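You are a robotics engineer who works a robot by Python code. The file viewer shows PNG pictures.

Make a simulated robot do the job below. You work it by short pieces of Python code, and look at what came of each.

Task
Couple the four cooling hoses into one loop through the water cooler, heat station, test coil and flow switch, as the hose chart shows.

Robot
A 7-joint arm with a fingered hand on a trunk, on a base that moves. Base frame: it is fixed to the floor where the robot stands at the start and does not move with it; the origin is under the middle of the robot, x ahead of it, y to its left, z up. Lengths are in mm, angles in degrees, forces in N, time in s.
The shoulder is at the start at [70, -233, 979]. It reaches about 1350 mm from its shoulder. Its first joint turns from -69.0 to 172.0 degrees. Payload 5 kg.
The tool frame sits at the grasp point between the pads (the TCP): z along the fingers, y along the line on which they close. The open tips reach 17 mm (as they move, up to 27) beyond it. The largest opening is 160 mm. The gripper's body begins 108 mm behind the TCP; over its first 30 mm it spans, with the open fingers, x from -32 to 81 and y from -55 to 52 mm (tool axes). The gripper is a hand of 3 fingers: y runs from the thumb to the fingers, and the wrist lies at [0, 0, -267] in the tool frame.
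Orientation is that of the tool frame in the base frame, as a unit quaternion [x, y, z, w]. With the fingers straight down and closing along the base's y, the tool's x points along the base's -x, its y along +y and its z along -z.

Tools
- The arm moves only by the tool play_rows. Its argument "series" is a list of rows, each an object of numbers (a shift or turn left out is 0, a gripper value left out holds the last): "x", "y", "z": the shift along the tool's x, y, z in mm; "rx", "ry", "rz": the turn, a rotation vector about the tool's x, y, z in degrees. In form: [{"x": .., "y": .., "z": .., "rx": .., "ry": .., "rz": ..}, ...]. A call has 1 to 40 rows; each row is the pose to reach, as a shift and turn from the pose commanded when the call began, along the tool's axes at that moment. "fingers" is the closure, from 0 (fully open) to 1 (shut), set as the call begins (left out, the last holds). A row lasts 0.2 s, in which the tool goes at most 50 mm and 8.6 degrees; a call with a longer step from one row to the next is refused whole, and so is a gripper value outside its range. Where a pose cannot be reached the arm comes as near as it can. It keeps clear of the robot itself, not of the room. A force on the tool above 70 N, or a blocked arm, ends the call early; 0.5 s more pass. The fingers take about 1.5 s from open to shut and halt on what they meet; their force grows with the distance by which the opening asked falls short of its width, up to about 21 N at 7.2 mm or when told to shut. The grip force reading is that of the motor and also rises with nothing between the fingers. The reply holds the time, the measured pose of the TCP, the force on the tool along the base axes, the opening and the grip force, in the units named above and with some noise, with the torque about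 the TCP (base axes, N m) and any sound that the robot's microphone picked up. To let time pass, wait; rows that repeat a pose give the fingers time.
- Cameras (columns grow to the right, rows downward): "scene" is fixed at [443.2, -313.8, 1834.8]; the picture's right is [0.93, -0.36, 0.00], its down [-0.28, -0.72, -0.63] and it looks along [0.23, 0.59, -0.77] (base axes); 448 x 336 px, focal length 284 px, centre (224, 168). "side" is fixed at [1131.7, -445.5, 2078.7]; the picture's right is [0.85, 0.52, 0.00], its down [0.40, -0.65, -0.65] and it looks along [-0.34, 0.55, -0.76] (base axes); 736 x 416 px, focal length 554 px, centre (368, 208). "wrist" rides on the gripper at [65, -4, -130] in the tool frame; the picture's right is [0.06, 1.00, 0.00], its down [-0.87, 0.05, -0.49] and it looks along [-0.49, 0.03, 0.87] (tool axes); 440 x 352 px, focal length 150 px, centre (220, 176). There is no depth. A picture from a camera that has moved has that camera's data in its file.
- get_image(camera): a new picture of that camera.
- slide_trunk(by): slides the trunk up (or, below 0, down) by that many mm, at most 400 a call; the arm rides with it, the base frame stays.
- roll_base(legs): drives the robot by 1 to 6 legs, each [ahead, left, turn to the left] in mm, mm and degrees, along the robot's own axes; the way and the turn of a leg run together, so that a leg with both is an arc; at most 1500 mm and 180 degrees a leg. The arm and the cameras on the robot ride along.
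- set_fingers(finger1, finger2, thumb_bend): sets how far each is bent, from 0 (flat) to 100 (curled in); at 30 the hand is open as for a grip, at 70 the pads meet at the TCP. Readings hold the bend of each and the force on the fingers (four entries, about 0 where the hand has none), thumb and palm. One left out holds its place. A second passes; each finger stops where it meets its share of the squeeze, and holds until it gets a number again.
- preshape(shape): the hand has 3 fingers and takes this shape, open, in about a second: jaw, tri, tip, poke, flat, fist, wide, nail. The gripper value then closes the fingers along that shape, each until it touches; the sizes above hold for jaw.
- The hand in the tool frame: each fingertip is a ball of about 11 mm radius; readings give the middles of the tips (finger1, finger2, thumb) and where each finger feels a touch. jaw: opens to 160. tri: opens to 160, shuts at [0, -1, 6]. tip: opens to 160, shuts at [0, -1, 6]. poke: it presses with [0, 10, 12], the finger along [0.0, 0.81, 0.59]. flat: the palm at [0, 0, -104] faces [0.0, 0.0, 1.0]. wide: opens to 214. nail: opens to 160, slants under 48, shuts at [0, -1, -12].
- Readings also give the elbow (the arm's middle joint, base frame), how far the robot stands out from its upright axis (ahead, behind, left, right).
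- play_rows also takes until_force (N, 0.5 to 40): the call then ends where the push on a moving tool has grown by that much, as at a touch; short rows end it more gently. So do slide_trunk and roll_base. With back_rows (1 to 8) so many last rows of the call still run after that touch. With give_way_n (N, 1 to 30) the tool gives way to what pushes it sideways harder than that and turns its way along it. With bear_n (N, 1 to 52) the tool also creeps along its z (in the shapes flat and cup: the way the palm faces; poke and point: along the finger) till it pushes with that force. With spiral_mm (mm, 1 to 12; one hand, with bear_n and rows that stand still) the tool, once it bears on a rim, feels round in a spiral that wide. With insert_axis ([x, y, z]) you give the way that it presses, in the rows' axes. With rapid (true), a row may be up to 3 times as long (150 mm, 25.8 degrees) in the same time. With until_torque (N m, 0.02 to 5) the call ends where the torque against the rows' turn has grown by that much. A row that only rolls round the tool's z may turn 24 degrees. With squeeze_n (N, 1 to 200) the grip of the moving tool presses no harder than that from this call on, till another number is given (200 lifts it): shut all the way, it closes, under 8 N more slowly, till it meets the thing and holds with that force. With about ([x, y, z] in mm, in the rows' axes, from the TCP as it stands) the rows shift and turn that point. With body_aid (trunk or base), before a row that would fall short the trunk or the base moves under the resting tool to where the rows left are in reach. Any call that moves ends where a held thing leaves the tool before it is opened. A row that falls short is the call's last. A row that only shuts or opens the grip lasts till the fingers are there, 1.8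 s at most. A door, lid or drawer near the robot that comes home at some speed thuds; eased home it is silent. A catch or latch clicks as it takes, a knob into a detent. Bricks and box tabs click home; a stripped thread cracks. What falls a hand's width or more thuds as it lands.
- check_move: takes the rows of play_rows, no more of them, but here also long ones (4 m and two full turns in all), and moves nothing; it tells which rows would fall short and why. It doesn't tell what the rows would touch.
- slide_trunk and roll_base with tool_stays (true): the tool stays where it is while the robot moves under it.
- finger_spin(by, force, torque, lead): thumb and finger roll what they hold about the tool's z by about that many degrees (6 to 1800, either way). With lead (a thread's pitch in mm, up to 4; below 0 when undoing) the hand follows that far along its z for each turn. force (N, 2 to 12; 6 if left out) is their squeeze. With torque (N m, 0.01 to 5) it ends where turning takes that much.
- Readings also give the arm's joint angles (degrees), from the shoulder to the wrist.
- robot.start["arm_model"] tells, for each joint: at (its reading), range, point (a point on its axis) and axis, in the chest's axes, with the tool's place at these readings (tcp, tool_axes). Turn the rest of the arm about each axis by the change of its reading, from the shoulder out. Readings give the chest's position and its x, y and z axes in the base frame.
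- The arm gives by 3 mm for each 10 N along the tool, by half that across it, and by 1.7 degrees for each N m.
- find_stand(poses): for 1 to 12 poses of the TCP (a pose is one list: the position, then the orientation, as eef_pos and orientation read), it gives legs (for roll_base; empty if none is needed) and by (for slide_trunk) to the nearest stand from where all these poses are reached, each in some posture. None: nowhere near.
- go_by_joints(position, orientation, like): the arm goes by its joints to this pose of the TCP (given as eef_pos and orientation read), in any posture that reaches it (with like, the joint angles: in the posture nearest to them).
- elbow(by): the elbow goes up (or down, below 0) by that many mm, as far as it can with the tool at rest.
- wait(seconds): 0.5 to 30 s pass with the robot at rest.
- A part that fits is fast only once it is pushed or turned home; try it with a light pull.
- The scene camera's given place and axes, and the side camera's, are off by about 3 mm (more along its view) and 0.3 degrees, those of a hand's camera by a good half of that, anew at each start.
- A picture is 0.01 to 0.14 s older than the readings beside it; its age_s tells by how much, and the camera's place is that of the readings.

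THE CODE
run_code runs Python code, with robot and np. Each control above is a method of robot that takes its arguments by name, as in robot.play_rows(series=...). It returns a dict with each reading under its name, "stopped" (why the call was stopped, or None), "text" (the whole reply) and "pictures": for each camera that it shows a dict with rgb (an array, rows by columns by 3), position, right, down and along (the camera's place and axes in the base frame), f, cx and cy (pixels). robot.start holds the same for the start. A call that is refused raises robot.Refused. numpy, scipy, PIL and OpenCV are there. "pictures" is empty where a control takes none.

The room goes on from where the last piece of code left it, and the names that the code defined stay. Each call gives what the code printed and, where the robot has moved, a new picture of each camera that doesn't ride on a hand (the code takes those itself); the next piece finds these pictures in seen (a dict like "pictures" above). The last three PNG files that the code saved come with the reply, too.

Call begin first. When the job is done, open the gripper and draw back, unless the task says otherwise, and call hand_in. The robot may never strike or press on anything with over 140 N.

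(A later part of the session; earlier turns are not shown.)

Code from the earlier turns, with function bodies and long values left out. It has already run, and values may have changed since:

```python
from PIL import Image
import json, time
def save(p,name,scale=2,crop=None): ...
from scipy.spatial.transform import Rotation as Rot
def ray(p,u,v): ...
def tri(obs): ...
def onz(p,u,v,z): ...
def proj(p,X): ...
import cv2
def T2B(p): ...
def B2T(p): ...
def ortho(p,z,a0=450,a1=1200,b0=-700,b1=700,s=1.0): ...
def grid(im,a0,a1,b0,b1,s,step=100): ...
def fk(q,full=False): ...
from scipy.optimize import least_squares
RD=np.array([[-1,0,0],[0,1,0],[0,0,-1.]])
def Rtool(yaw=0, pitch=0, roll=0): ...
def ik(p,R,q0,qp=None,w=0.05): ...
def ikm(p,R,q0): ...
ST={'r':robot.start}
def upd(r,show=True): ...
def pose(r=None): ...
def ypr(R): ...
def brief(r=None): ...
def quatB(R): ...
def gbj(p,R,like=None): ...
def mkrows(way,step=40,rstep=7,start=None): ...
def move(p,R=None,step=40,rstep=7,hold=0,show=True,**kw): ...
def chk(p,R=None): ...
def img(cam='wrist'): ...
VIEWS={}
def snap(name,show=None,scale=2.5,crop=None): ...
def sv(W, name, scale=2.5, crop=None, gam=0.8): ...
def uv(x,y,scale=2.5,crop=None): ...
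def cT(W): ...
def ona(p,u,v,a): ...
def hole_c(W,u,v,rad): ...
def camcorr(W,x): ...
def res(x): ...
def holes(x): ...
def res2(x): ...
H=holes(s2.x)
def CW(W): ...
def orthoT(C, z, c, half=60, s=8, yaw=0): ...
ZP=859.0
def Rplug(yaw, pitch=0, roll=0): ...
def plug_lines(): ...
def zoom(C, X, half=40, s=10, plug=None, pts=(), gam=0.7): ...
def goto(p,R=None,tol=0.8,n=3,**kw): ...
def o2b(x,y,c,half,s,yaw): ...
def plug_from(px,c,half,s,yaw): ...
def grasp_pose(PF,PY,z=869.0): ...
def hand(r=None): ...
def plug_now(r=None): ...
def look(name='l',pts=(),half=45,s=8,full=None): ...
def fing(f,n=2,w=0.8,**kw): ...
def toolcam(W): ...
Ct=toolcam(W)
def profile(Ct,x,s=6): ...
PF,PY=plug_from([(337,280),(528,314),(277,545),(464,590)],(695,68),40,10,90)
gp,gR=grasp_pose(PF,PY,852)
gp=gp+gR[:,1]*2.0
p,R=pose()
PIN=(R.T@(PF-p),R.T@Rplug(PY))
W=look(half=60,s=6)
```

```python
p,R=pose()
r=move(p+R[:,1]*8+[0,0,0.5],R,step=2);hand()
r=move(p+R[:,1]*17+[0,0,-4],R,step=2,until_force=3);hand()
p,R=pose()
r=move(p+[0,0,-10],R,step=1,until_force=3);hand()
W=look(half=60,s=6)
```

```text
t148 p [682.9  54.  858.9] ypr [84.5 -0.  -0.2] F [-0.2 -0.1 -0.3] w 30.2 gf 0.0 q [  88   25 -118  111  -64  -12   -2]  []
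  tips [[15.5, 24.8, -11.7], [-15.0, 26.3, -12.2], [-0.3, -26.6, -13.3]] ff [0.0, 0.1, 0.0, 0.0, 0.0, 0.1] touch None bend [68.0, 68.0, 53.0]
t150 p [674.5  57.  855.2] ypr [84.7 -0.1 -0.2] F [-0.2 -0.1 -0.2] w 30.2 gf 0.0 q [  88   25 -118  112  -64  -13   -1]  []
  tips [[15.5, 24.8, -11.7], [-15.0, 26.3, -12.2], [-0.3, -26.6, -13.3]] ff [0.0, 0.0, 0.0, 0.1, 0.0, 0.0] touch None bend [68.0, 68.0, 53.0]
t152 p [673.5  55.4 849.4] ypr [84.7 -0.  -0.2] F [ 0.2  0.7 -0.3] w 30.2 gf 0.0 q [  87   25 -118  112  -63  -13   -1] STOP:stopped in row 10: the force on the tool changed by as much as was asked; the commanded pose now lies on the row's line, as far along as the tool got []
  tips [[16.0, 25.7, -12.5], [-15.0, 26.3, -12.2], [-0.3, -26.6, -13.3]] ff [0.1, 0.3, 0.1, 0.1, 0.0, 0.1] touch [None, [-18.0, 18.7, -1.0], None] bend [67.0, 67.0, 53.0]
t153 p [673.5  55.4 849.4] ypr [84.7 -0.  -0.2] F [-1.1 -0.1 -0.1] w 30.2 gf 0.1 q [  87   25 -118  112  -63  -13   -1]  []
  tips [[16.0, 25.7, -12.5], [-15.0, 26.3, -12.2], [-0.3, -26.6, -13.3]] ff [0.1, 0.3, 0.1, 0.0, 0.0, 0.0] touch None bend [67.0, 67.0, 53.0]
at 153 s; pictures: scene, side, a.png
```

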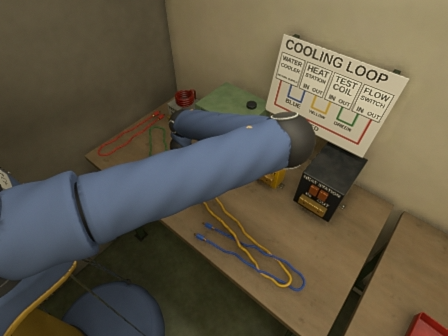

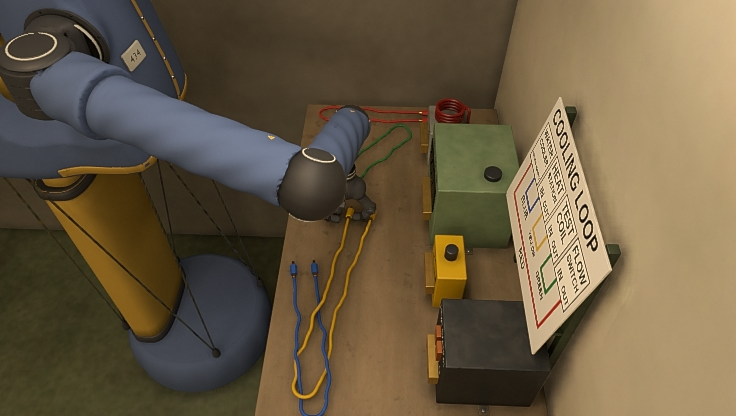

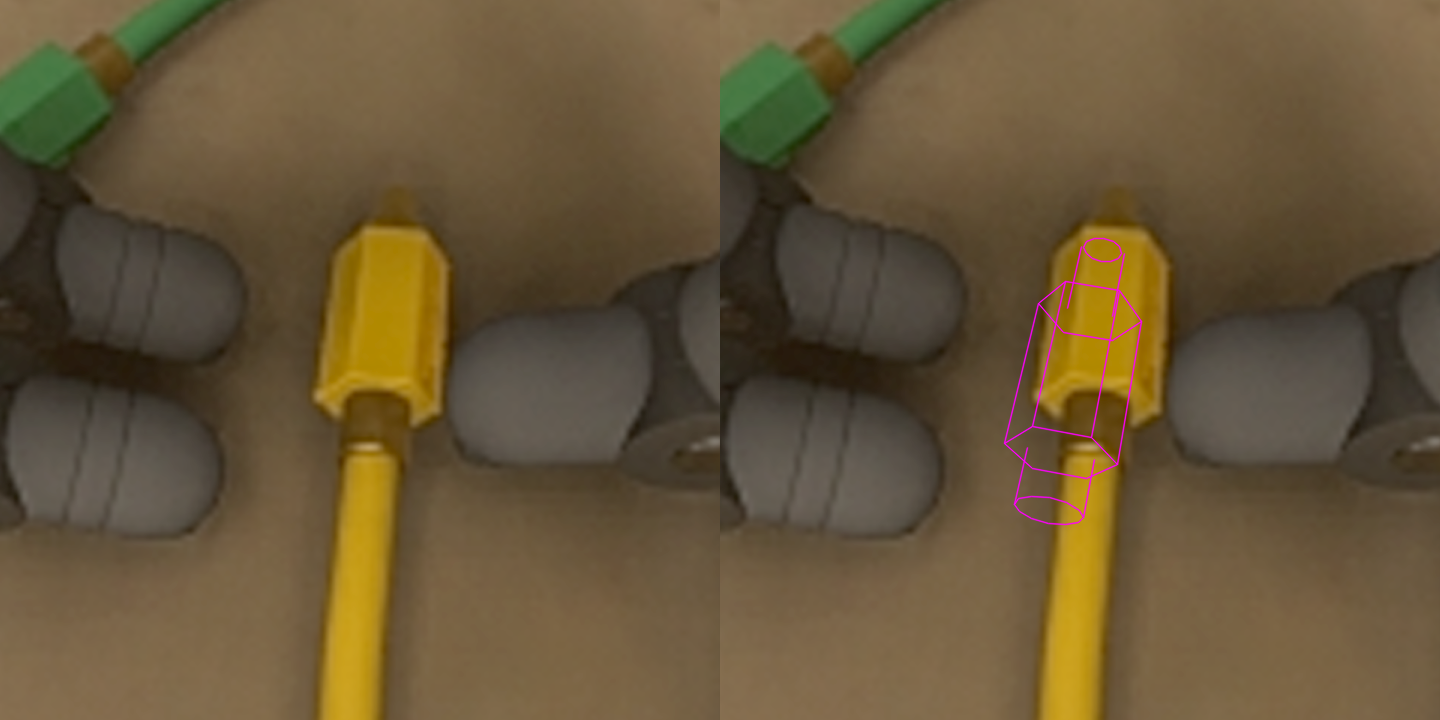

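```python
from scipy.ndimage import map_coordinates, gaussian_filter
from scipy.optimize import minimize
RH=9.4
def edges_model(campos):
    # campos: camera in plug frame; returns the visible edges of the hex body
    an=np.radians(np.arange(6)*60);V=np.c_[np.zeros(6),RH*np.cos(an),RH*np.sin(an)]
    nn=np.c_[np.zeros(6),np.cos(an+np.pi/6),np.sin(an+np.pi/6)]
    vis=(nn@campos-RH*0.866)>12;E=[];dx=np.array([-28,0,0])
    for i in range(6):
        j=(i+1)%6
        if vis[i] or vis[i-1]: E.append((V[i],V[i]+dx,1.0 if vis[i]!=vis[i-1] else 0.7))
        if vis[i]: E.append((V[i],V[j],1.0));E.append((V[i]+dx,V[j]+dx,0.7 if campos[0]<-35 else 1.0))
        elif campos[0]<-35 and (vis[i-1] or vis[j]): E.append((V[i]+dx,V[j]+dx,0.7))
    return E
def projN(C,P):
    d=P-C['position'];z=d@C['along'];return np.c_[C['cx']+C['f']*(d@C['right'])/z,C['cy']+C['f']*(d@C['down'])/z]
def fitplug(C,p0,ypr0,free=(0,1,3),srch=(5,8),prior=None):
    I=np.asarray(C['rgb']).astype(float);I=np.sqrt(I+5)*12
    mx=np.asarray(C['rgb']).max(-1).astype(float);mn=np.asarray(C['rgb']).min(-1)
    grey=((mx-mn)/(mx+1)<0.33).astype(float)
    U=4;u0,v0=proj(C,p0-Rplug(*ypr0)[:,0]*14);x0=int(np.clip(u0-50,0,340));y0=int(np.clip(v0-50,0,252))
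    Iu=cv2.resize(I[y0:y0+100,x0:x0+100],None,fx=U,fy=U,interpolation=cv2.INTER_CUBIC)
    Gu=cv2.resize(cv2.dilate(grey[y0:y0+100,x0:x0+100],np.ones((1,1))),None,fx=U,fy=U,interpolation=cv2.INTER_LINEAR)
    def mk(sig):
        J=cv2.GaussianBlur(Iu,(0,0),sig*U);return np.concatenate([np.gradient(J,axis=1),np.gradient(J,axis=0)],-1).astype(np.float32)*U
    def samples(x):
        E=edges_model(Rplug(*x[3:]).T@(C['position']-x[:3]));A=[];D=[];Wt=[]
        for a,b,w in E:
            L=np.linalg.norm(b-a);n=int(L/1.2);t=(np.arange(n)+0.5)/n
            A.append(a+np.outer(t,b-a));D.append(np.tile((b-a)/L,(n,1)));Wt.append(np.full(n,w))
        return np.vstack(A),np.vstack(D),np.concatenate(Wt)
    def score(x,G,S):
        A,D,Wt=S;R=Rplug(*x[3:]);q=projN(C,x[:3]+A@R.T);t=projN(C,x[:3]+(A+D*0.1)@R.T)-q;t/=np.linalg.norm(t,axis=1)[:,None]
        cx=(q[:,0]-x0)*U-0.5;cy=(q[:,1]-y0)*U-0.5
        g=np.stack([map_coordinates(G[...,k],[cy,cx],order=1) for k in range(6)],-1)
        gn=np.linalg.norm(-g[:,:3]*t[:,1:2]+g[:,3:]*t[:,0:1],axis=1)
        return (np.minimum(gn,40)**0.7*Wt).mean()
    x=np.r_[p0,ypr0].astype(float);xi=x.copy();free=list(free)
    G=mk(0.9);S=samples(x);best=(-1,x)
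    for da in np.arange(-srch[0],srch[0]+.1,1.25):
        for db in np.arange(-srch[0],srch[0]+.1,1.25):
            for dy in np.arange(-srch[1],srch[1]+.1,4):
                for dr in ((-20,0,20) if 5 in free else (0,)):
                    y=x+[da,db,0,dy,0,dr];sc=score(y,G,S)
                    if sc>best[0]: best=(sc,y)
    x=best[1].copy();sc=np.array([1,1,1,3,3,6.])[free]
    for sig in (0.6,0.3):
        G=mk(sig);S=samples(x)
        def f(z):
            y=x.copy();y[free]+=z*sc
            return -score(y,G,S)+(0 if prior is None else 0.03*(((y-xi)/prior)**2).sum())
        o=minimize(f,np.zeros(len(free)),method='Nelder-Mead',options={'initial_simplex':np.vstack([np.zeros(len(free)),np.eye(len(free))*0.6]),'xatol':0.02,'fatol':1e-3})
        x[free]+=o.x*sc
    return x,-o.fun
t=time.time()
W=VIEWS['l'];x,sc=fitplug(CW(W),np.array([682,82,ZP]),[82,0,0]);print(x,sc,time.time()-t)
print(fitplug(CW(VIEWS['y1']),PF,[PY,0,0]),PF,PY)
print(fitplug(CW(VIEWS['y1']),PF,[PY,0,0],free=range(6)))
print(fitplug(CW(W),x[:3],x[3:],free=range(6)))
Image.fromarray(zoom(CW(W),x[:3]-Rplug(*x[3:])[:,0]*10,35,8,(x[:3],Rplug(*x[3:])))).save('a.png')
```

```text
[684.47  84.87 859.    81.55   0.     0.  ] 9.24830572956769 0.34488368034362793
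(array([698.33,  78.28, 859.  ,  77.16,   0.  ,   0.  ]), np.float64(9.041845675016004)) [698.28  78.42 859.  ] 77.09049503942164
(array([698.3 ,  77.78, 862.04,  76.96,   4.66,   0.43]), np.float64(9.274770900654808))
(array([684.22,  82.82, 861.2 ,  81.62,  -2.36,  -0.35]), np.float64(9.411483790543546))
at 153 s; pictures: a.png
```

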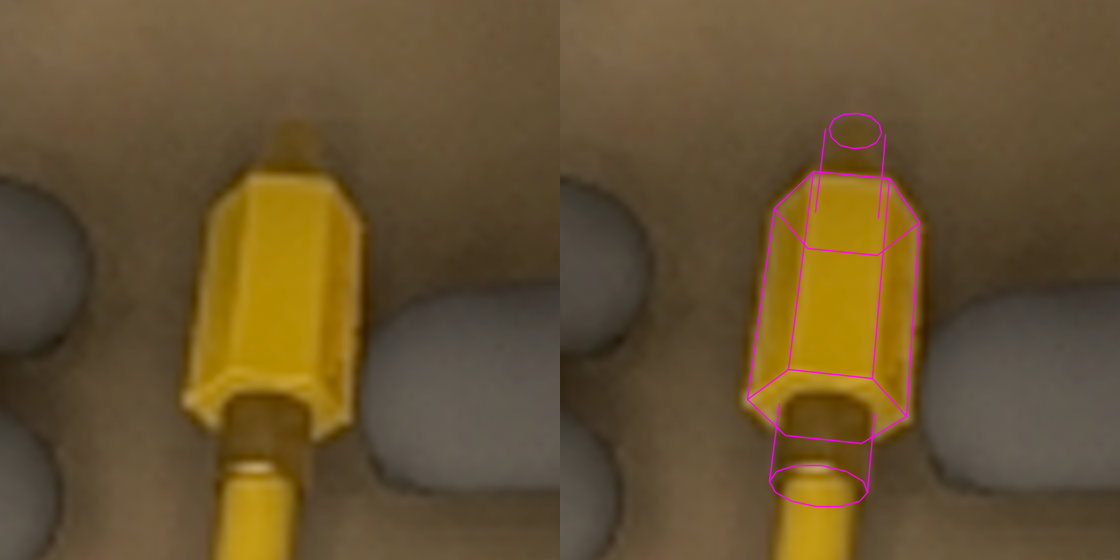

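```python
PF,PY=x[:3],x[3]
gp,gR=grasp_pose(PF,PY,851.5)
gp=gp+gR[:,1]*3.0
r=goto(gp,gR,step=4);hand()
r=move(gp+[0,0,-6],gR,step=1,until_force=3);hand()
r=upd(robot.play_rows(series=[{}]*6,fingers=1.0,squeeze_n=5,bear_n=3));hand();print(r['text'][-200:])
p,R=pose();PIN=(R.T@(PF-p),R.T@Rplug(PY));print(PIN[0])
W=look(half=35,s=8)
```

```text
t156 p [677.9  58.5 850.5] ypr [89.7 -0.2  0.4] F [ 0.2 -0.   0.2] w 30.4 gf 0.2 q [  88   24 -118  111  -63  -12   -6]  []
  tips [[16.0, 25.7, -12.5], [-15.0, 26.1, -10.2], [-0.3, -26.6, -13.3]] ff [0.0, 0.1, 0.0, 0.1, 0.0, 0.0] touch None bend [67.0, 67.0, 53.0]
t157 p [678.3  58.5 848.3] ypr [89.3  0.2  0.1] F [0.3 0.3 1.7] w 30.5 gf 0.1 q [  88   25 -118  111  -63  -12   -6] STOP:stopped in row 4: the force on the tool changed by as much as was asked; the commanded pose now lies on the row's line, as far along as the tool got []
  tips [[16.0, 25.7, -12.5], [-14.5, 25.8, -11.2], [-0.3, -26.6, -13.3]] ff [0.1, 1.1, 0.0, 0.0, 0.0, 0.0] touch [None, [-13.1, 19.1, -1.1], None] bend [67.0, 67.0, 53.0]
t159 p [677.9  58.4 848. ] ypr [89.3  0.1  0.1] F [ 0.7 -0.2  2.1] w 11.9 gf 4.3 q [  88   25 -118  111  -63  -12   -6]  []
  tips [[15.1, 14.9, -11.5], [-14.8, 15.1, -11.3], [0.2, -19.9, -13.3]] ff [2.2, 3.3, 0.0, 0.1, 6.0, 0.0] touch [[13.6, 6.4, -9.7], [-14.6, 7.3, -8.4], [-0.2, -11.0, -9.0]] bend [73.0, 73.0, 57.0]
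y, heading: [-6.0, 145.0, 28.1]
stands out: [702.0, 280.0, 280.0, 533.0]
chest position: [0.2, 143.5, 1446.5]
chest axes: [[0.8808, 0.4734, -0.0046], [-0.4734, 0.8808, 0.0029], [0.0054, -0.0003, 1.0]]
[-26.59  -6.24 -10.96]
t160 p [677.9  58.4 848. ] ypr [89.3  0.1  0.1] F [0.8 1.  1.8] w 11.9 gf 4.3 q [  88   25 -118  111  -63  -12   -6]  []
  tips [[15.1, 14.9, -11.5], [-14.8, 15.1, -11.3], [0.2, -19.9, -13.3]] ff [2.1, 3.3, 0.0, 0.0, 6.1, 0.0] touch [[14.2, 7.1, -10.1], [-13.2, 7.2, -8.8], [-1.4, -11.3, -10.0]] bend [73.0, 73.0, 57.0]
at 160 s; pictures: scene, side, a.png
```

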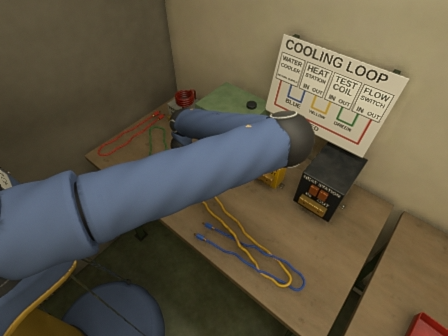

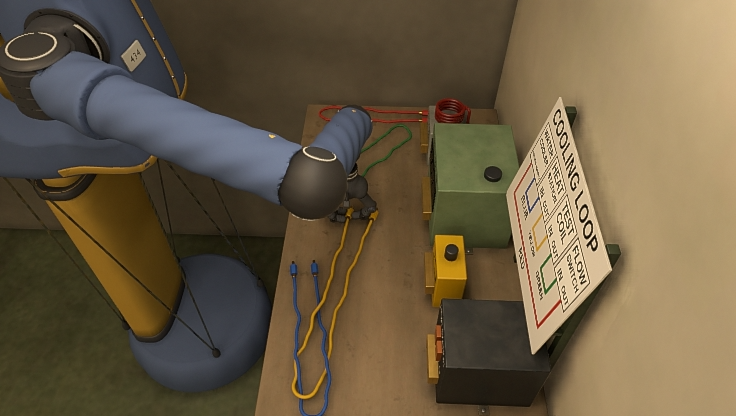

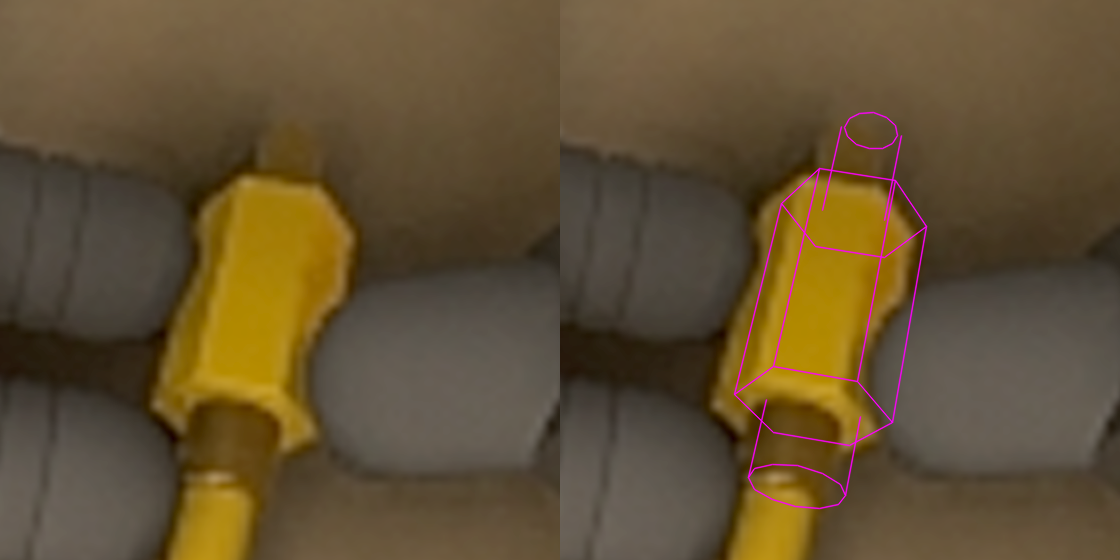

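```python
def inhand(W,free=range(6),srch=(3,4),prior=np.array([3,3,1.5,6,3,20.])):
    # fit in a frame that is the tool frame turned upright
    Ct=toolcam(W);Cu={**Ct,**{k:RD@Ct[k] for k in ('position','right','down','along')}}
    e=Rot.from_matrix(RD@PIN[1]).as_euler('ZYX',degrees=True)*[1,-1,1]
    x,sc=fitplug(Cu,RD@PIN[0],e,free,srch,prior)
    print('  in hand (fwd,left,up,yaw,pitch,roll)',x,'score %.1f'%sc)
    return (RD@x[:3],RD@Rplug(*x[3:]))
p,R=pose()
r=move(p+[0,0,32],R,step=4);hand()
PIN=(np.array([-26,-4,-9.]),RD@Rplug(-7,0,0))
W=snap('l');PIN=inhand(W)
W=look(half=35,s=8)
```

```text
t162 p [677.9  56.8 877.9] ypr [89.3  0.1  0.1] F [-0.6  0.2 -0.2] w 11.6 gf 5.7 q [  90   26 -117  113  -65  -11   -5]  []
  tips [[15.1, 14.9, -11.5], [-14.8, 15.1, -11.3], [0.2, -19.9, -13.3]] ff [1.9, 2.8, 0.0, 0.1, 4.6, 0.0] touch [[13.4, 6.4, -10.6], [-14.3, 6.5, -10.1], [-1.8, -11.0, -9.3]] bend [73.0, 73.0, 57.0]
  in hand (fwd,left,up,yaw,pitch,roll) [25.67 -3.91 10.7  -7.58 -1.77  2.97] score 8.0
t165 p [677.6  57.3 877.8] ypr [89.3  0.1  0.1] F [ 0.5 -0.1  0.5] w 11.5 gf 4.8 q [  90   25 -117  113  -65  -11   -5]  []
  tips [[15.1, 14.9, -11.5], [-14.8, 15.1, -11.3], [0.2, -19.9, -13.3]] ff [1.7, 2.6, 0.0, 0.1, 4.1, 0.0] touch [[13.8, 6.1, -9.8], [-14.3, 6.1, -10.8], [-0.7, -10.8, -9.0]] bend [73.0, 73.0, 57.0]
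at 165 s; pictures: scene, side, a.png
```

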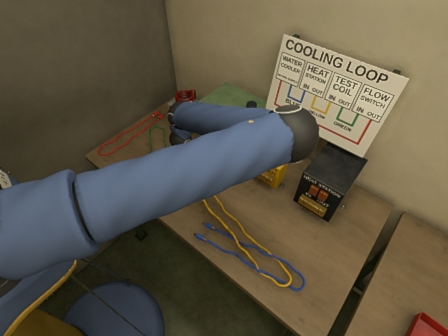

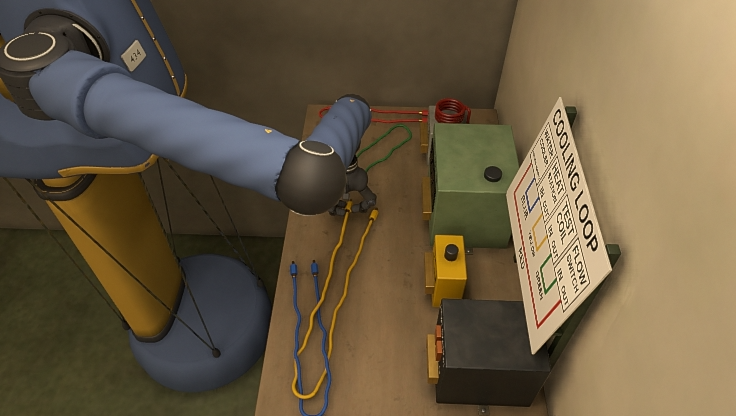

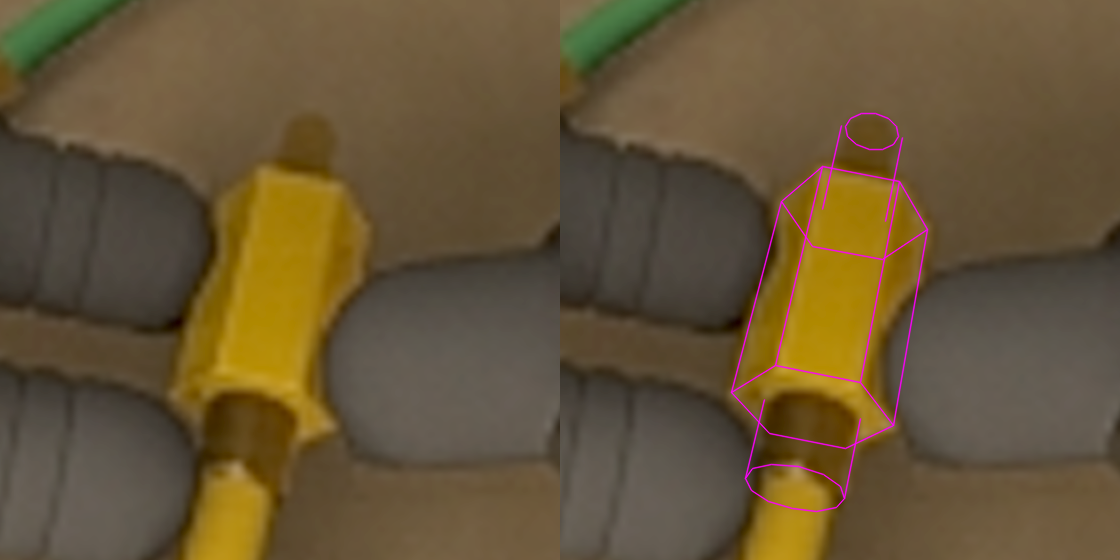

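```python
for sq in (9,14):
    r=fing(1.0,n=3,w=0.5,squeeze_n=sq);brief();hand()
    W=snap('l');PIN=inhand(W)
W=look(half=35,s=8)
```

```text
t166 p [677.6  57.2 877.8] ypr [89.3  0.1  0.1] F [-0.4 -0.   0.1] w 10.4 gf 9.1 q [  90   25 -117  113  -65  -11   -5]  []
  tips [[14.7, 13.9, -11.7], [-14.2, 14.1, -12.3], [0.6, -18.7, -12.8]] ff [2.9, 4.1, 0.0, 0.0, 6.8, 0.0] touch [[14.2, 5.9, -10.3], [-13.7, 5.7, -9.9], [-1.0, -10.2, -9.1]] bend [73.0, 73.0, 57.0]
  in hand (fwd,left,up,yaw,pitch,roll) [25.11 -4.07 11.09 -7.29 -2.72  3.68] score 8.0
t168 p [677.6  57.2 877.8] ypr [89.3  0.1  0.1] F [ 0.2 -0.7 -1.1] w 8.9 gf 13.7 q [  90   25 -117  113  -65  -11   -5]  []
  tips [[14.7, 13.9, -11.7], [-14.7, 13.8, -10.6], [0.6, -18.7, -12.8]] ff [4.8, 6.5, 0.0, 0.0, 11.5, 0.0] touch [[13.3, 6.2, -9.7], [-14.1, 6.1, -8.4], [-1.0, -11.2, -8.5]] bend [73.0, 73.0, 57.0]
  in hand (fwd,left,up,yaw,pitch,roll) [25.33 -4.05 10.53 -7.39 -2.02  3.1 ] score 7.8
t169 p [677.6  57.2 877.8] ypr [89.3  0.1  0.1] F [ 0.1 -0.8 -0.5] w 8.9 gf 14.7 q [  90   25 -117  113  -65  -11   -5]  []
  tips [[14.7, 13.9, -11.7], [-14.7, 13.8, -10.6], [0.6, -18.7, -12.8]] ff [4.9, 6.5, 0.0, 0.0, 11.4, 0.0] touch [[14.5, 5.8, -10.1], [-13.5, 6.0, -8.8], [-1.1, -11.3, -9.1]] bend [73.0, 73.0, 57.0]
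at 169 s; pictures: scene, side, a.png
```

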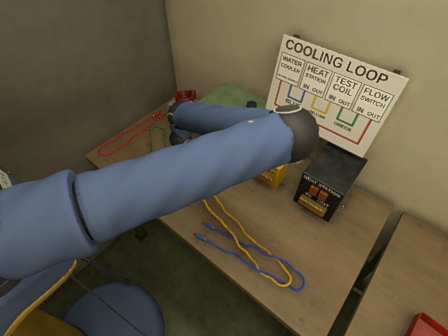

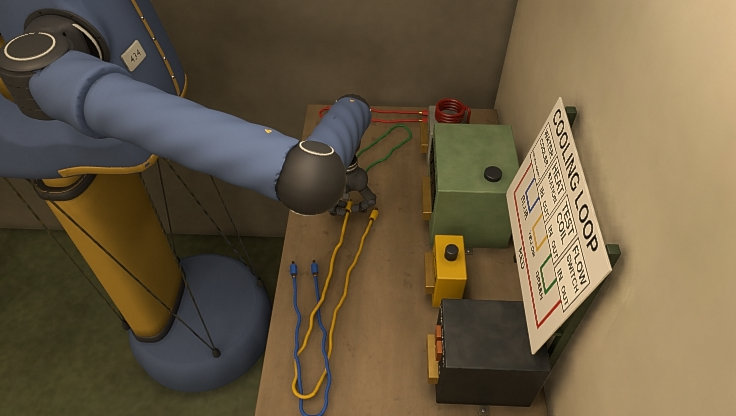

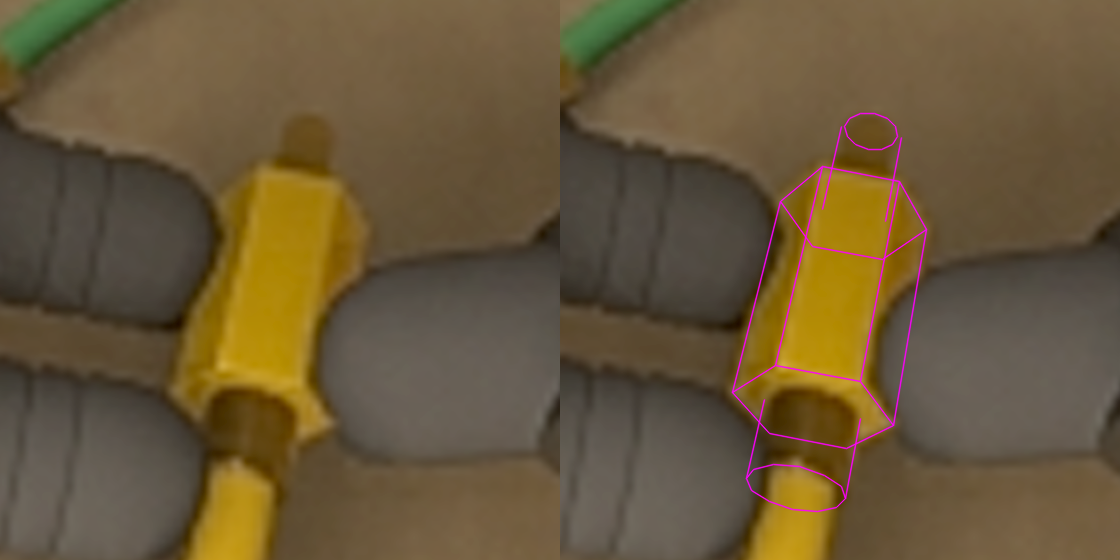

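```python
def tool_for(Pp,yaw=0,pitch=0,roll=None):
    # tool pose that puts the plug's front at Pp with that heading; the hand keeps about upright
    f=RD@PIN[1][:,0];y=np.degrees(np.arctan2(f[1],f[0]));pt=np.degrees(np.arcsin(f[2]))
    Rin=RD@Rplug(y,pt,0)
    R=Rplug(yaw,pitch,roll or 0)@Rin.T
    return np.array(Pp)-R@PIN[0],R
tp,tR=tool_for(H['TIN']+[-40,0,0])
print(tp,ypr(tR))
way=[([700,200,905],Rtool(70,0)),([740,330,905],Rtool(35,1)),(tp,tR)]
print(robot.check_move(series=mkrows(way,100,20))['text'])
```

```text
[819.91 372.33 899.62] [ 7.39  2.   -0.26]
every row is in reach
fingertips at the last pose, as now bent (base frame): [[515.0, 727.0, 911.0], [539.0, 745.0, 911.0], [547.0, 709.0, 913.0]]
at 169 s; pictures: scene, side
```

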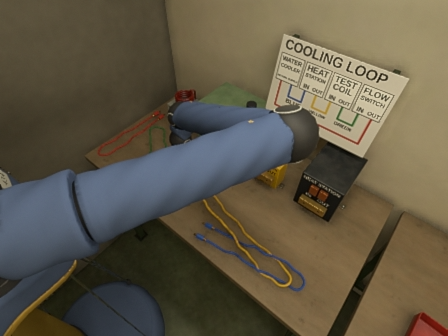

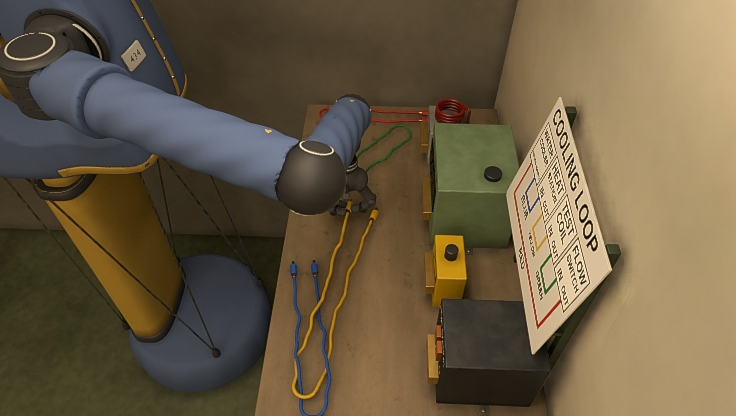

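```python
r=move([690,200,905],Rtool(80,0),step=12,rstep=3);hand()
r=move([730,350,905],Rtool(50,1),step=12,rstep=3);hand()
W=snap('l');PIN=inhand(W);sv(W,'a.png',1.6)
```

```text
t172 p [688.2 202.6 906.1] ypr [80.2 -0.1 -0.1] F [-0.3 -0.7 -0.5] w 8.9 gf 13.9 q [  90   12 -112  106  -69   -6   12]  []
  tips [[14.7, 13.9, -11.7], [-14.7, 13.8, -10.6], [0.6, -18.7, -12.8]] ff [4.5, 6.6, 0.0, 0.0, 11.3, 0.0] touch [[13.1, 4.1, -10.5], [-14.1, 6.1, -9.0], [-1.0, -11.1, -9.3]] bend [73.0, 73.0, 57.0]
t175 p [732.7 350.7 903.2] ypr [50.   0.8 -0.1] F [-0.7 -0.2 -1.5] w 8.9 gf 13.6 q [  88   -2 -110   88  -70   -2   40]  []
  tips [[15.2, 12.7, -12.0], [-14.7, 13.8, -10.6], [0.6, -18.7, -12.8]] ff [4.0, 6.8, 0.0, 0.0, 11.3, 0.1] touch [[14.0, 5.5, -10.3], [-13.2, 6.3, -9.2], [-0.8, -11.5, -8.7]] bend [73.0, 73.0, 57.0]
  in hand (fwd,left,up,yaw,pitch,roll) [22.62 -3.88  8.5  -5.95 -3.19  5.55] score 7.7
at 176 s; pictures: scene, side, a.png
```

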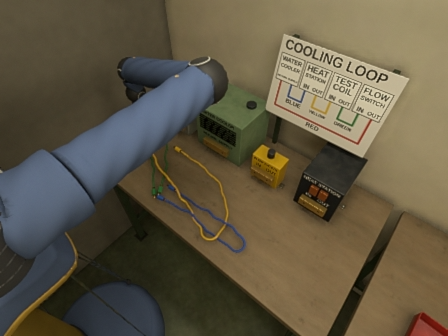

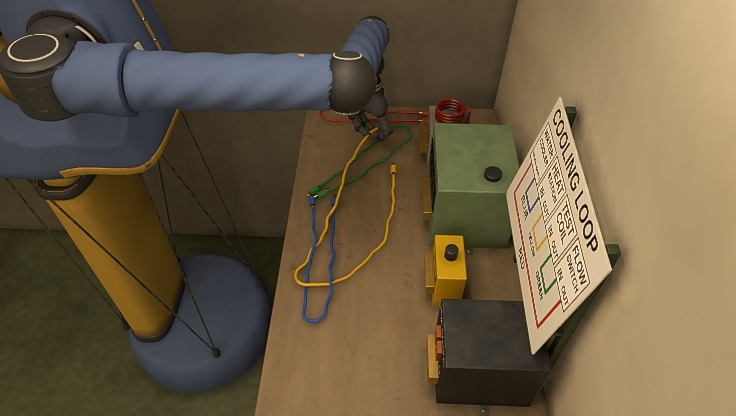

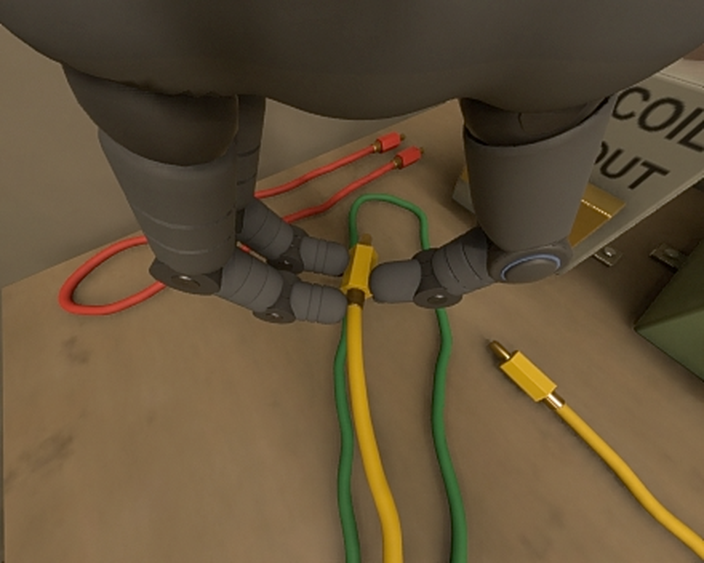

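```python
tp,tR=tool_for(H['TIN']+[-40,0,0])
r=move([775,385,902],Rtool(28,2),step=10,rstep=3);
r=goto(tp,tR,step=10,rstep=3)
W=snap('l');PIN=inhand(W)
W=look(pts=[H['TIN']],half=50,s=7)
```

```text
t178 p [776.4 384.3 901.9] ypr [27.9  1.9 -0.3] F [-0.8 -1.7 -1.1] w 8.9 gf 13.9 q [  86   -6 -107   78  -72   -3   56]  []
t182 p [823.5 372.8 900.9] ypr [ 6.3  3.3 -0.3] F [-0.4 -1.4 -0.5] w 8.8 gf 13.7 q [  84   -6 -105   72  -74   -5   71]  []
  in hand (fwd,left,up,yaw,pitch,roll) [24.92 -2.9   9.65 -4.66 -2.7   4.58] score 7.3
t183 p [823.4 372.9 900.8] ypr [ 6.3  3.3 -0.3] F [-1.2 -0.6  0. ] w 8.8 gf 13.4 q [  84   -6 -105   72  -74   -5   71]  []
  tips [[15.2, 12.7, -12.0], [-14.7, 13.8, -10.6], [0.6, -18.7, -12.8]] ff [3.3, 7.2, 0.1, 0.0, 11.7, 0.1] touch [[13.6, 4.9, -10.4], [-14.7, 7.9, -8.7], [-1.4, -9.7, -9.2]] bend [73.0, 73.0, 57.0]
at 183 s; pictures: scene, side, a.png
```

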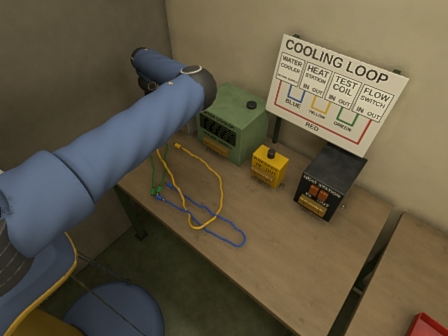

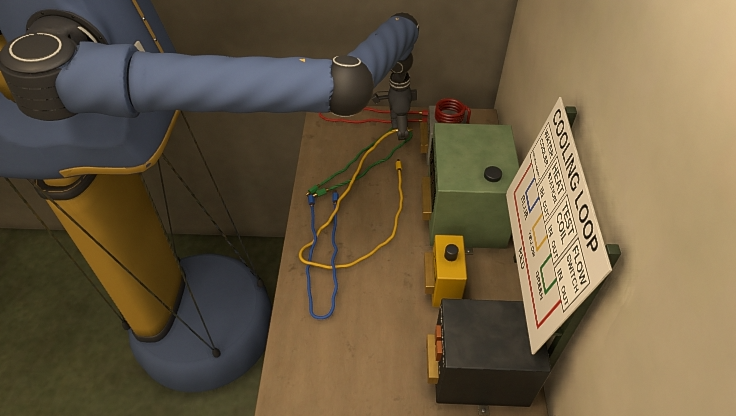

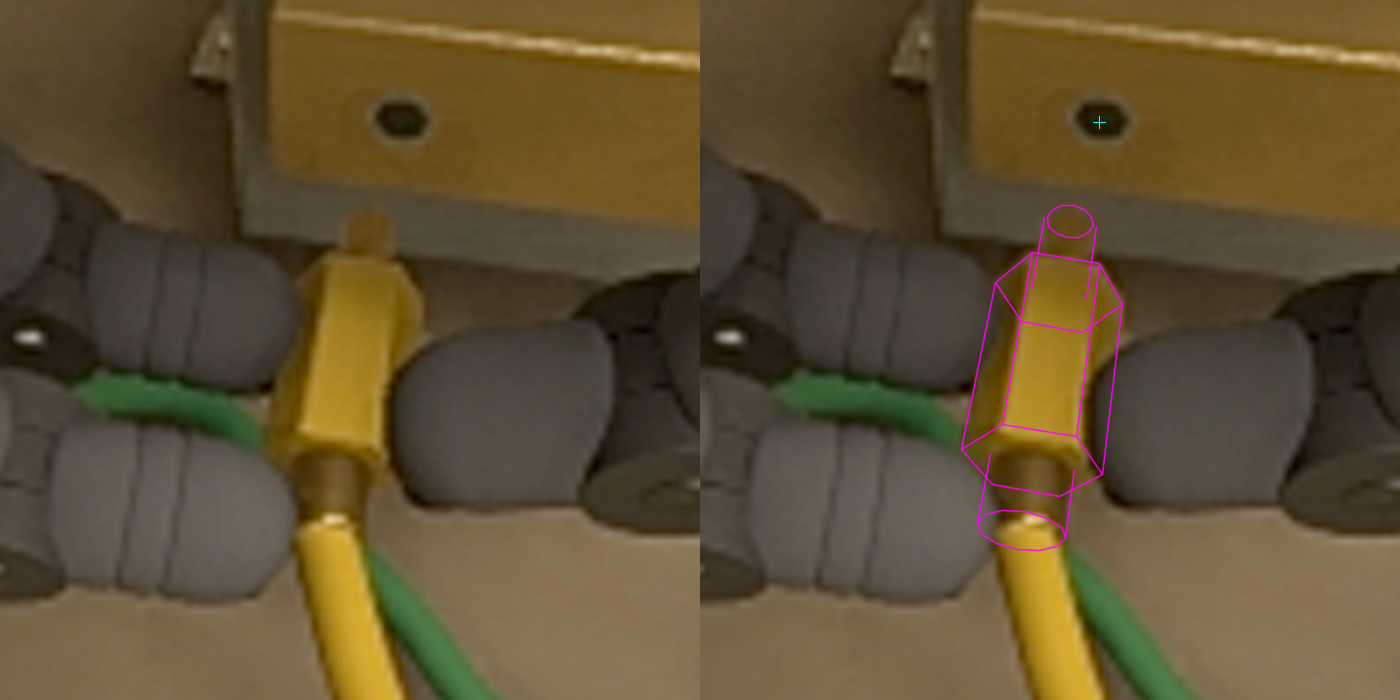

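```python
def hole_seen(W,k):
    C=CW(W);X=H[k];u,v=proj(C,X);z=(X-C['position'])@C['along']
    c=hole_c(W,u,v,3.6*W['f']/z)
    if c is None: print('  hole not seen');return X
    Y=ona(C,c[0],c[1],X[0]);print('  hole seen',Y,'off',Y-X);return Y
Y=hole_seen(W,'TIN')
tp,tR=tool_for(H['TIN']+[-24,0,0])
r=goto(tp,tR,step=5,tol=0.6)
W=snap('l');Y=hole_seen(W,'TIN');pl=plug_now();print('tip',pl[0]+14*pl[1][:,0])
tgt=(Y+H['TIN'])/2
tp,tR=tool_for(tgt+[-18,0,0]);r=goto(tp,tR,step=5,tol=0.6)
tp,tR=tool_for(tgt+[-4,0,0]);r=move(tp,tR,step=1,until_force=4);print(r['text'][-300:])
W=look(pts=[H['TIN']],half=35,s=8);pl=plug_now();print('tip',pl[0]+14*pl[1][:,0])
```

```text
hole seen [885.16 371.32 911.64] off [ 0.   -0.26  0.6 ]
t186 p [835.6 371.4 899.3] ypr [ 4.5  2.4 -0.1] F [ 0.2 -0.6 -1.2] w 8.8 gf 13.9 q [  84   -6 -104   69  -74   -4   71]  []
  hole seen [885.16 371.74 910.58] off [ 0.    0.17 -0.47]
tip [874.08 370.46 909.89]
t190 p [842.9 374.  900. ] ypr [ 4.7  2.7 -0.1] F [-1.2 -0.5 -0.8] w 8.8 gf 14.1 q [  84   -6 -104   68  -74   -4   70]  []
t193 p [851.3 371.1 899.2] ypr [ 4.7  2.8 -0.1] F [-2.4 -1.   1.7] w 7.9 gf 13.7 q [  84   -6 -105   67  -74   -3   69] STOP:stopped in row 10: the force on the tool changed by as much as was asked; the commanded pose now lies on the row's line, as far along as the tool got []
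, 280.0, 333.0, 311.0]
chest position: [-0.7, 145.9, 1443.1]
chest axes: [[0.8808, 0.4734, -0.0051], [-0.4734, 0.8808, 0.0007], [0.0048, 0.0018, 1.0]]
stopped in row 10: the force on the tool changed by as much as was asked; the commanded pose now lies on the row's line, as far along as the tool got
t193 p [851.3 371.1 899.2] ypr [ 4.7  2.8 -0.1] F [-1.6 -1.5  0. ] w 7.9 gf 14.2 q [  84   -6 -105   67  -74   -3   69]  []
  tips [[15.2, 11.6, -13.2], [-15.3, 12.3, -11.9], [0.1, -18.3, -13.2]] ff [3.9, 6.4, 0.0, 0.0, 14.3, 0.0] touch [[14.4, 4.5, -3.0], [-12.5, 4.9, -5.6], [-0.4, -9.5, -4.5]] bend [74.0, 73.0, 58.0]
tip [889.83 370.29 910.11]
at 193 s; pictures: scene, side, a.png
```

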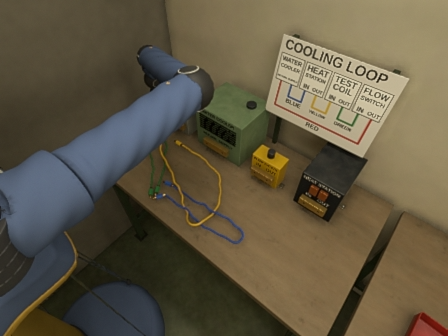

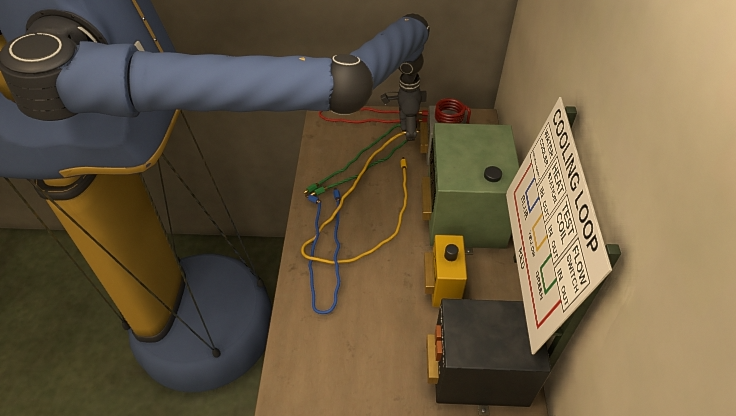

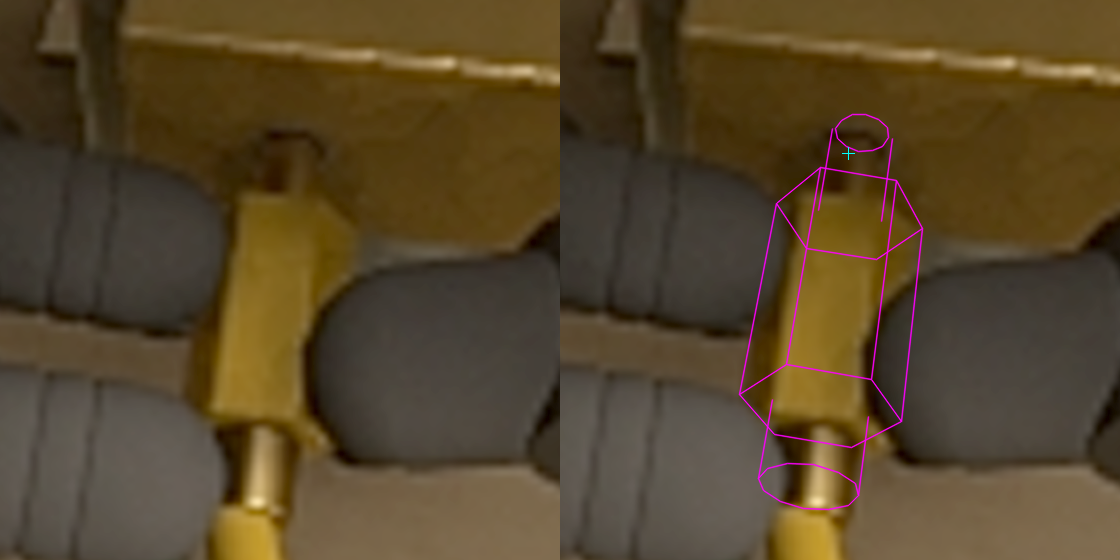

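```python
PIN0=PIN
for up,ro in ((7,-15),(9,-15),(5,-15)):
    PIN=(np.array([-24.,-1.5,-up]),RD@Rplug(-4,-2,ro));PIN=inhand(W,srch=(2.5,4))
    pl=plug_now();print('tip',pl[0]+14*pl[1][:,0])
PIN=(np.array([-24.,-1.5,-7]),RD@Rplug(-4,-2,-15));PIN=inhand(W,srch=(2.5,4));pl=plug_now()
Image.fromarray(zoom(CW(W),pl[0]-pl[1][:,0]*10,28,12,pl,[H['TIN']],gam=0.55)).save('a.png')
print(ST['r']['text'])
```

```text
in hand (fwd,left,up,yaw,pitch,roll) [ 21.27  -3.68   9.16  -2.47   1.67 -15.89] score 6.7
tip [886.22 369.74 910.51]
  in hand (fwd,left,up,yaw,pitch,roll) [ 20.65  -3.85   9.81  -2.24   1.16 -17.81] score 6.7
tip [885.6  369.58 911.  ]
  in hand (fwd,left,up,yaw,pitch,roll) [ 22.28  -3.7    7.93  -2.32   2.64 -16.29] score 6.6
tip [887.28 369.85 909.56]
  in hand (fwd,left,up,yaw,pitch,roll) [ 21.27  -3.68   9.16  -2.47   1.67 -15.89] score 6.7
clock: 193.2
eef_pos: [564.6, 737.3, 899.2]
orientation: [-0.29, 0.957, 0.006, 0.024]
ft_force: [-0.7, -2.1, 0.0]
mean force: [-1.11, -2.52, 0.86]
moment: [0.04, -0.04, 0.02]
gripper_width: 7.9
gripper_force: 14.2
shape: nail
bend: [74.0, 73.0, 58.0]
finger forces: [3.9, 6.4, 0.0, 0.0, 14.3, 0.0]
fingertips: [[15.2, 11.6, -13.2], [-15.3, 12.3, -11.9], [0.1, -18.3, -13.2]]
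touch: [[14.4, 4.5, -3.0], [-12.5, 4.9, -5.6], [-0.4, -9.5, -4.5]]
joint angles: [83.9, -6.5, -104.6, 67.2, -73.9, -3.2, 68.9]
elbow: [601.9, 321.8, 1372.8]
trunk travel left (down, up): [-834.0, 106.0]
robot x, y, heading: [-6.0, 145.0, 28.1]
stands out: [833.0, 280.0, 333.0, 311.0]
chest position: [-0.7, 146.0, 1443.1]
chest axes: [[0.8808, 0.4734, -0.0051], [-0.4734, 0.8808, 0.0007], [0.0048, 0.0018, 1.0]]
at 193 s; pictures: a.png
```

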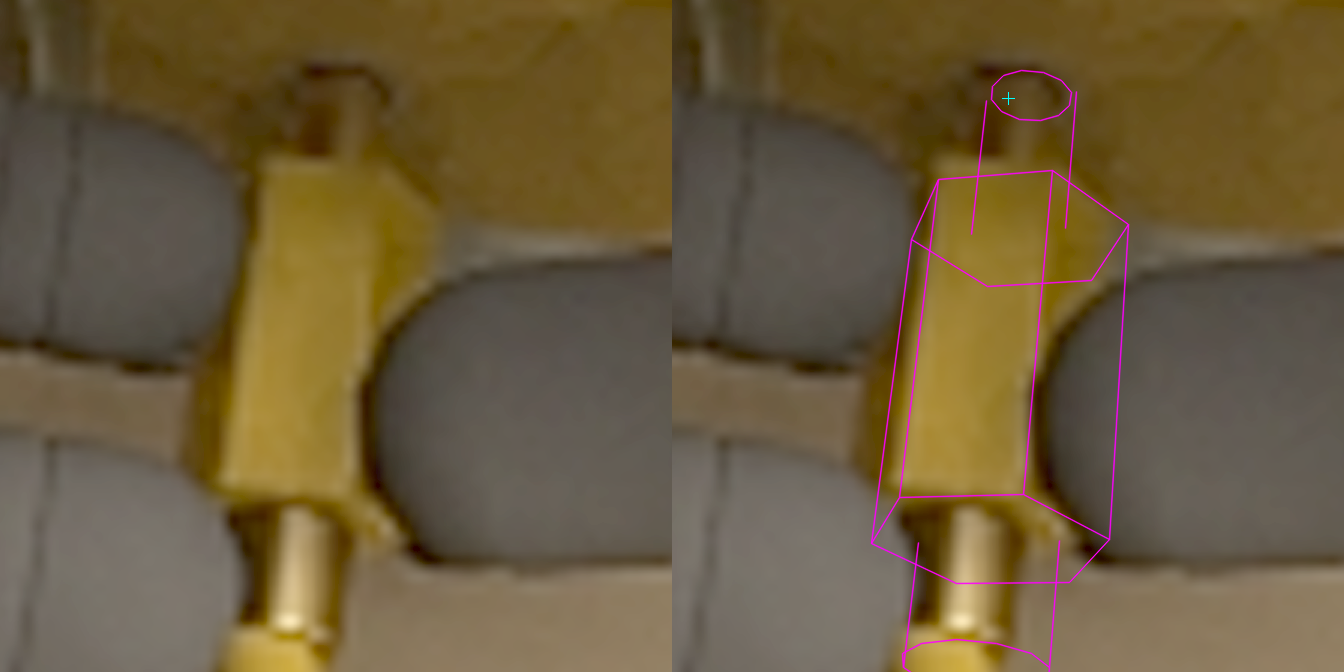

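```python
def vtx(i,x): return np.array([x,RH*np.cos(np.radians(60*i)),RH*np.sin(np.radians(60*i))])
def manfit(C,cor,x0,prior=np.array([5,5,3,10,10,30.])):
    P=np.array([c[0] for c in cor]);q=np.array([ST['zmap'](*c[1]) for c in cor])
    def f(x): return np.r_[((projN(C,x[:3]+P@Rplug(*x[3:]).T)-q)/0.4).ravel(),(x-x0)/prior]
    o=least_squares(f,x0);sd=np.sqrt(np.diag(np.linalg.inv(o.jac.T@o.jac)))
    print(o.x,'sd',sd,'res',np.round(o.fun[:-6]*0.4,1),'tip',o.x[:3]+14*Rplug(*o.x[3:])[:,0]);return o.x
x=manfit(CW(W),[(vtx(1,0),(265,158)),(vtx(2,0),(375,160)),(vtx(3,0),(443,215)),(vtx(1,-28),(220,490)),(vtx(2,-28),(350,497)),(vtx(3,-28),(405,548)),(np.array([-38,0,5.5]),(283,632))],np.array([873,371,908,0,5,-15.]))
Image.fromarray(zoom(CW(W),pl[0]-pl[1][:,0]*10,32,9,(x[:3],Rplug(*x[3:])),[H['TIN']],gam=0.55)).save('a.png')
```

```text
[874.12 371.24 909.57   2.17  10.23  -3.29] sd [1.06 0.3  1.21 0.52 1.83 2.03] res [ 0.2  0.1 -0.5 -0.3  0.4 -0.2 -0.2  0.1 -0.  -0.1 -0.7  0.8  0.7 -0.3] tip [887.88 371.76 912.06]
at 193 s; pictures: a.png
```

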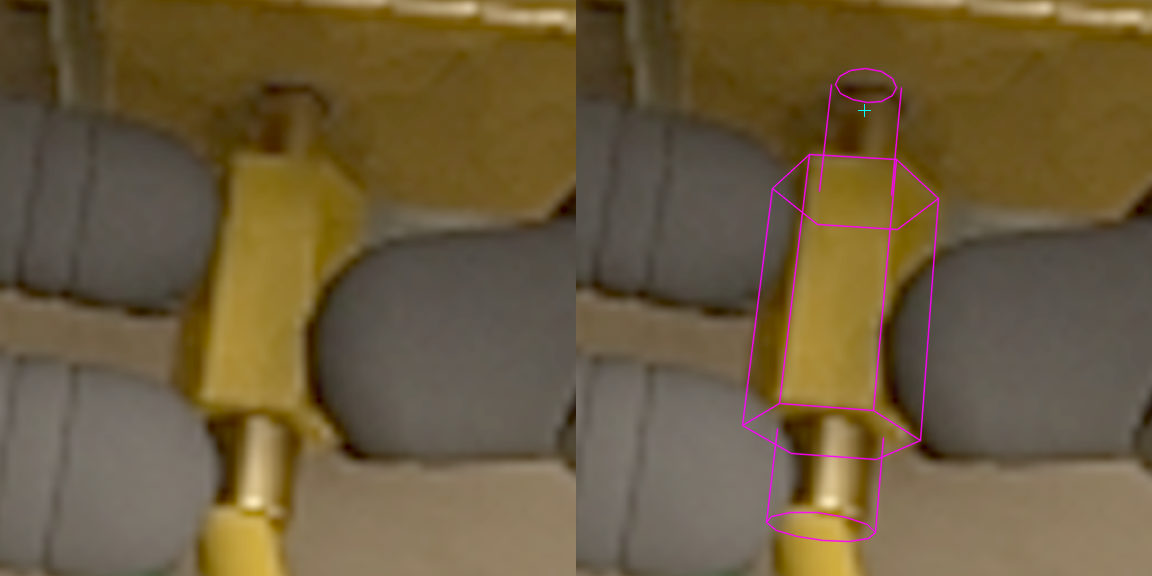

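```python
def setpin(x):
    global PIN
    p,R=pose();PIN=(R.T@(x[:3]-p),R.T@Rplug(*x[3:]));print('PIN',RD@PIN[0],Rot.from_matrix(RD@PIN[1]).as_euler('ZYX',degrees=True)*[1,-1,1])
setpin(x)
def turn_about(c,dyaw=0,dpitch=0,shift=(0,0,0),**kw):
    p,R=pose();Q=Rplug(dyaw,dpitch,0)
    return move(c+Q@(p-c)+shift,Q@R,**kw)
r=turn_about(np.array([886,371.7,911.5]),-2,-8,step=1,rstep=1);hand()
p,R=pose()
r=move(p+[14,0,0],R,step=1,until_force=8);hand();print(r['text'][-250:])
W=look(pts=[H['TIN']],half=32,s=9);pl=plug_now();print('tip',pl[0]+14*pl[1][:,0])
```

```text
PIN [23.27 -1.8   9.23] [-2.55  7.4  -3.28]
t195 p [849.6 373.8 903.5] ypr [ 2.6 -5.2  0.2] F [ 0.1 -2.8  0.2] w 6.2 gf 13.9 q [  87  -10 -110   61  -73   12   69]  []
  tips [[14.5, 11.6, -13.3], [-15.3, 12.3, -11.9], [0.1, -18.3, -13.2]] ff [4.3, 6.1, 0.0, 0.1, 14.5, 0.1] touch [[9.7, 3.3, -2.1], [-11.9, 5.3, -4.9], [-1.7, -10.9, -2.7]] bend [74.0, 73.0, 58.0]
t197 p [853.7 372.4 903.8] ypr [ 2.7 -5.2  0.2] F [ 2.  -0.5  0.6] w 5.7 gf 13.9 q [  87  -10 -110   60  -73   12   68] STOP:stopped in row 8: the force on the tool changed by as much as was asked; the commanded pose now lies on the row's line, as far along as the tool got []
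  tips [[14.7, 11.3, -12.3], [-14.7, 13.2, -11.1], [0.1, -18.3, -13.2]] ff [4.3, 7.3, 0.0, 0.0, 13.2, 0.0] touch [[10.4, 4.3, -1.9], [-11.2, 5.8, -4.3], [2.0, -10.1, -2.7]] bend [74.0, 73.0, 58.0]
.5, 1439.6]
chest axes: [[0.8809, 0.4734, -0.0055], [-0.4734, 0.8809, 0.0005], [0.0051, 0.0021, 1.0]]
stopped in row 8: the force on the tool changed by as much as was asked; the commanded pose now lies on the row's line, as far along as the tool got
t198 p [853.6 372.7 904.1] ypr [ 2.5 -5.2  0.2] F [ 0.6 -3.5 -1.4] w 5.7 gf 14.5 q [  87  -10 -110   60  -73   12   68]  []
  tips [[14.7, 11.3, -12.3], [-14.7, 13.2, -11.1], [0.1, -18.3, -13.2]] ff [4.3, 7.0, 0.0, 0.0, 13.6, 0.1] touch [[11.9, 3.9, -2.5], [-11.2, 5.8, -4.2], [1.1, -9.7, -3.4]] bend [74.0, 73.0, 58.0]
tip [891.67 371.9  911.72]
at 198 s; pictures: scene, side, a.png
```

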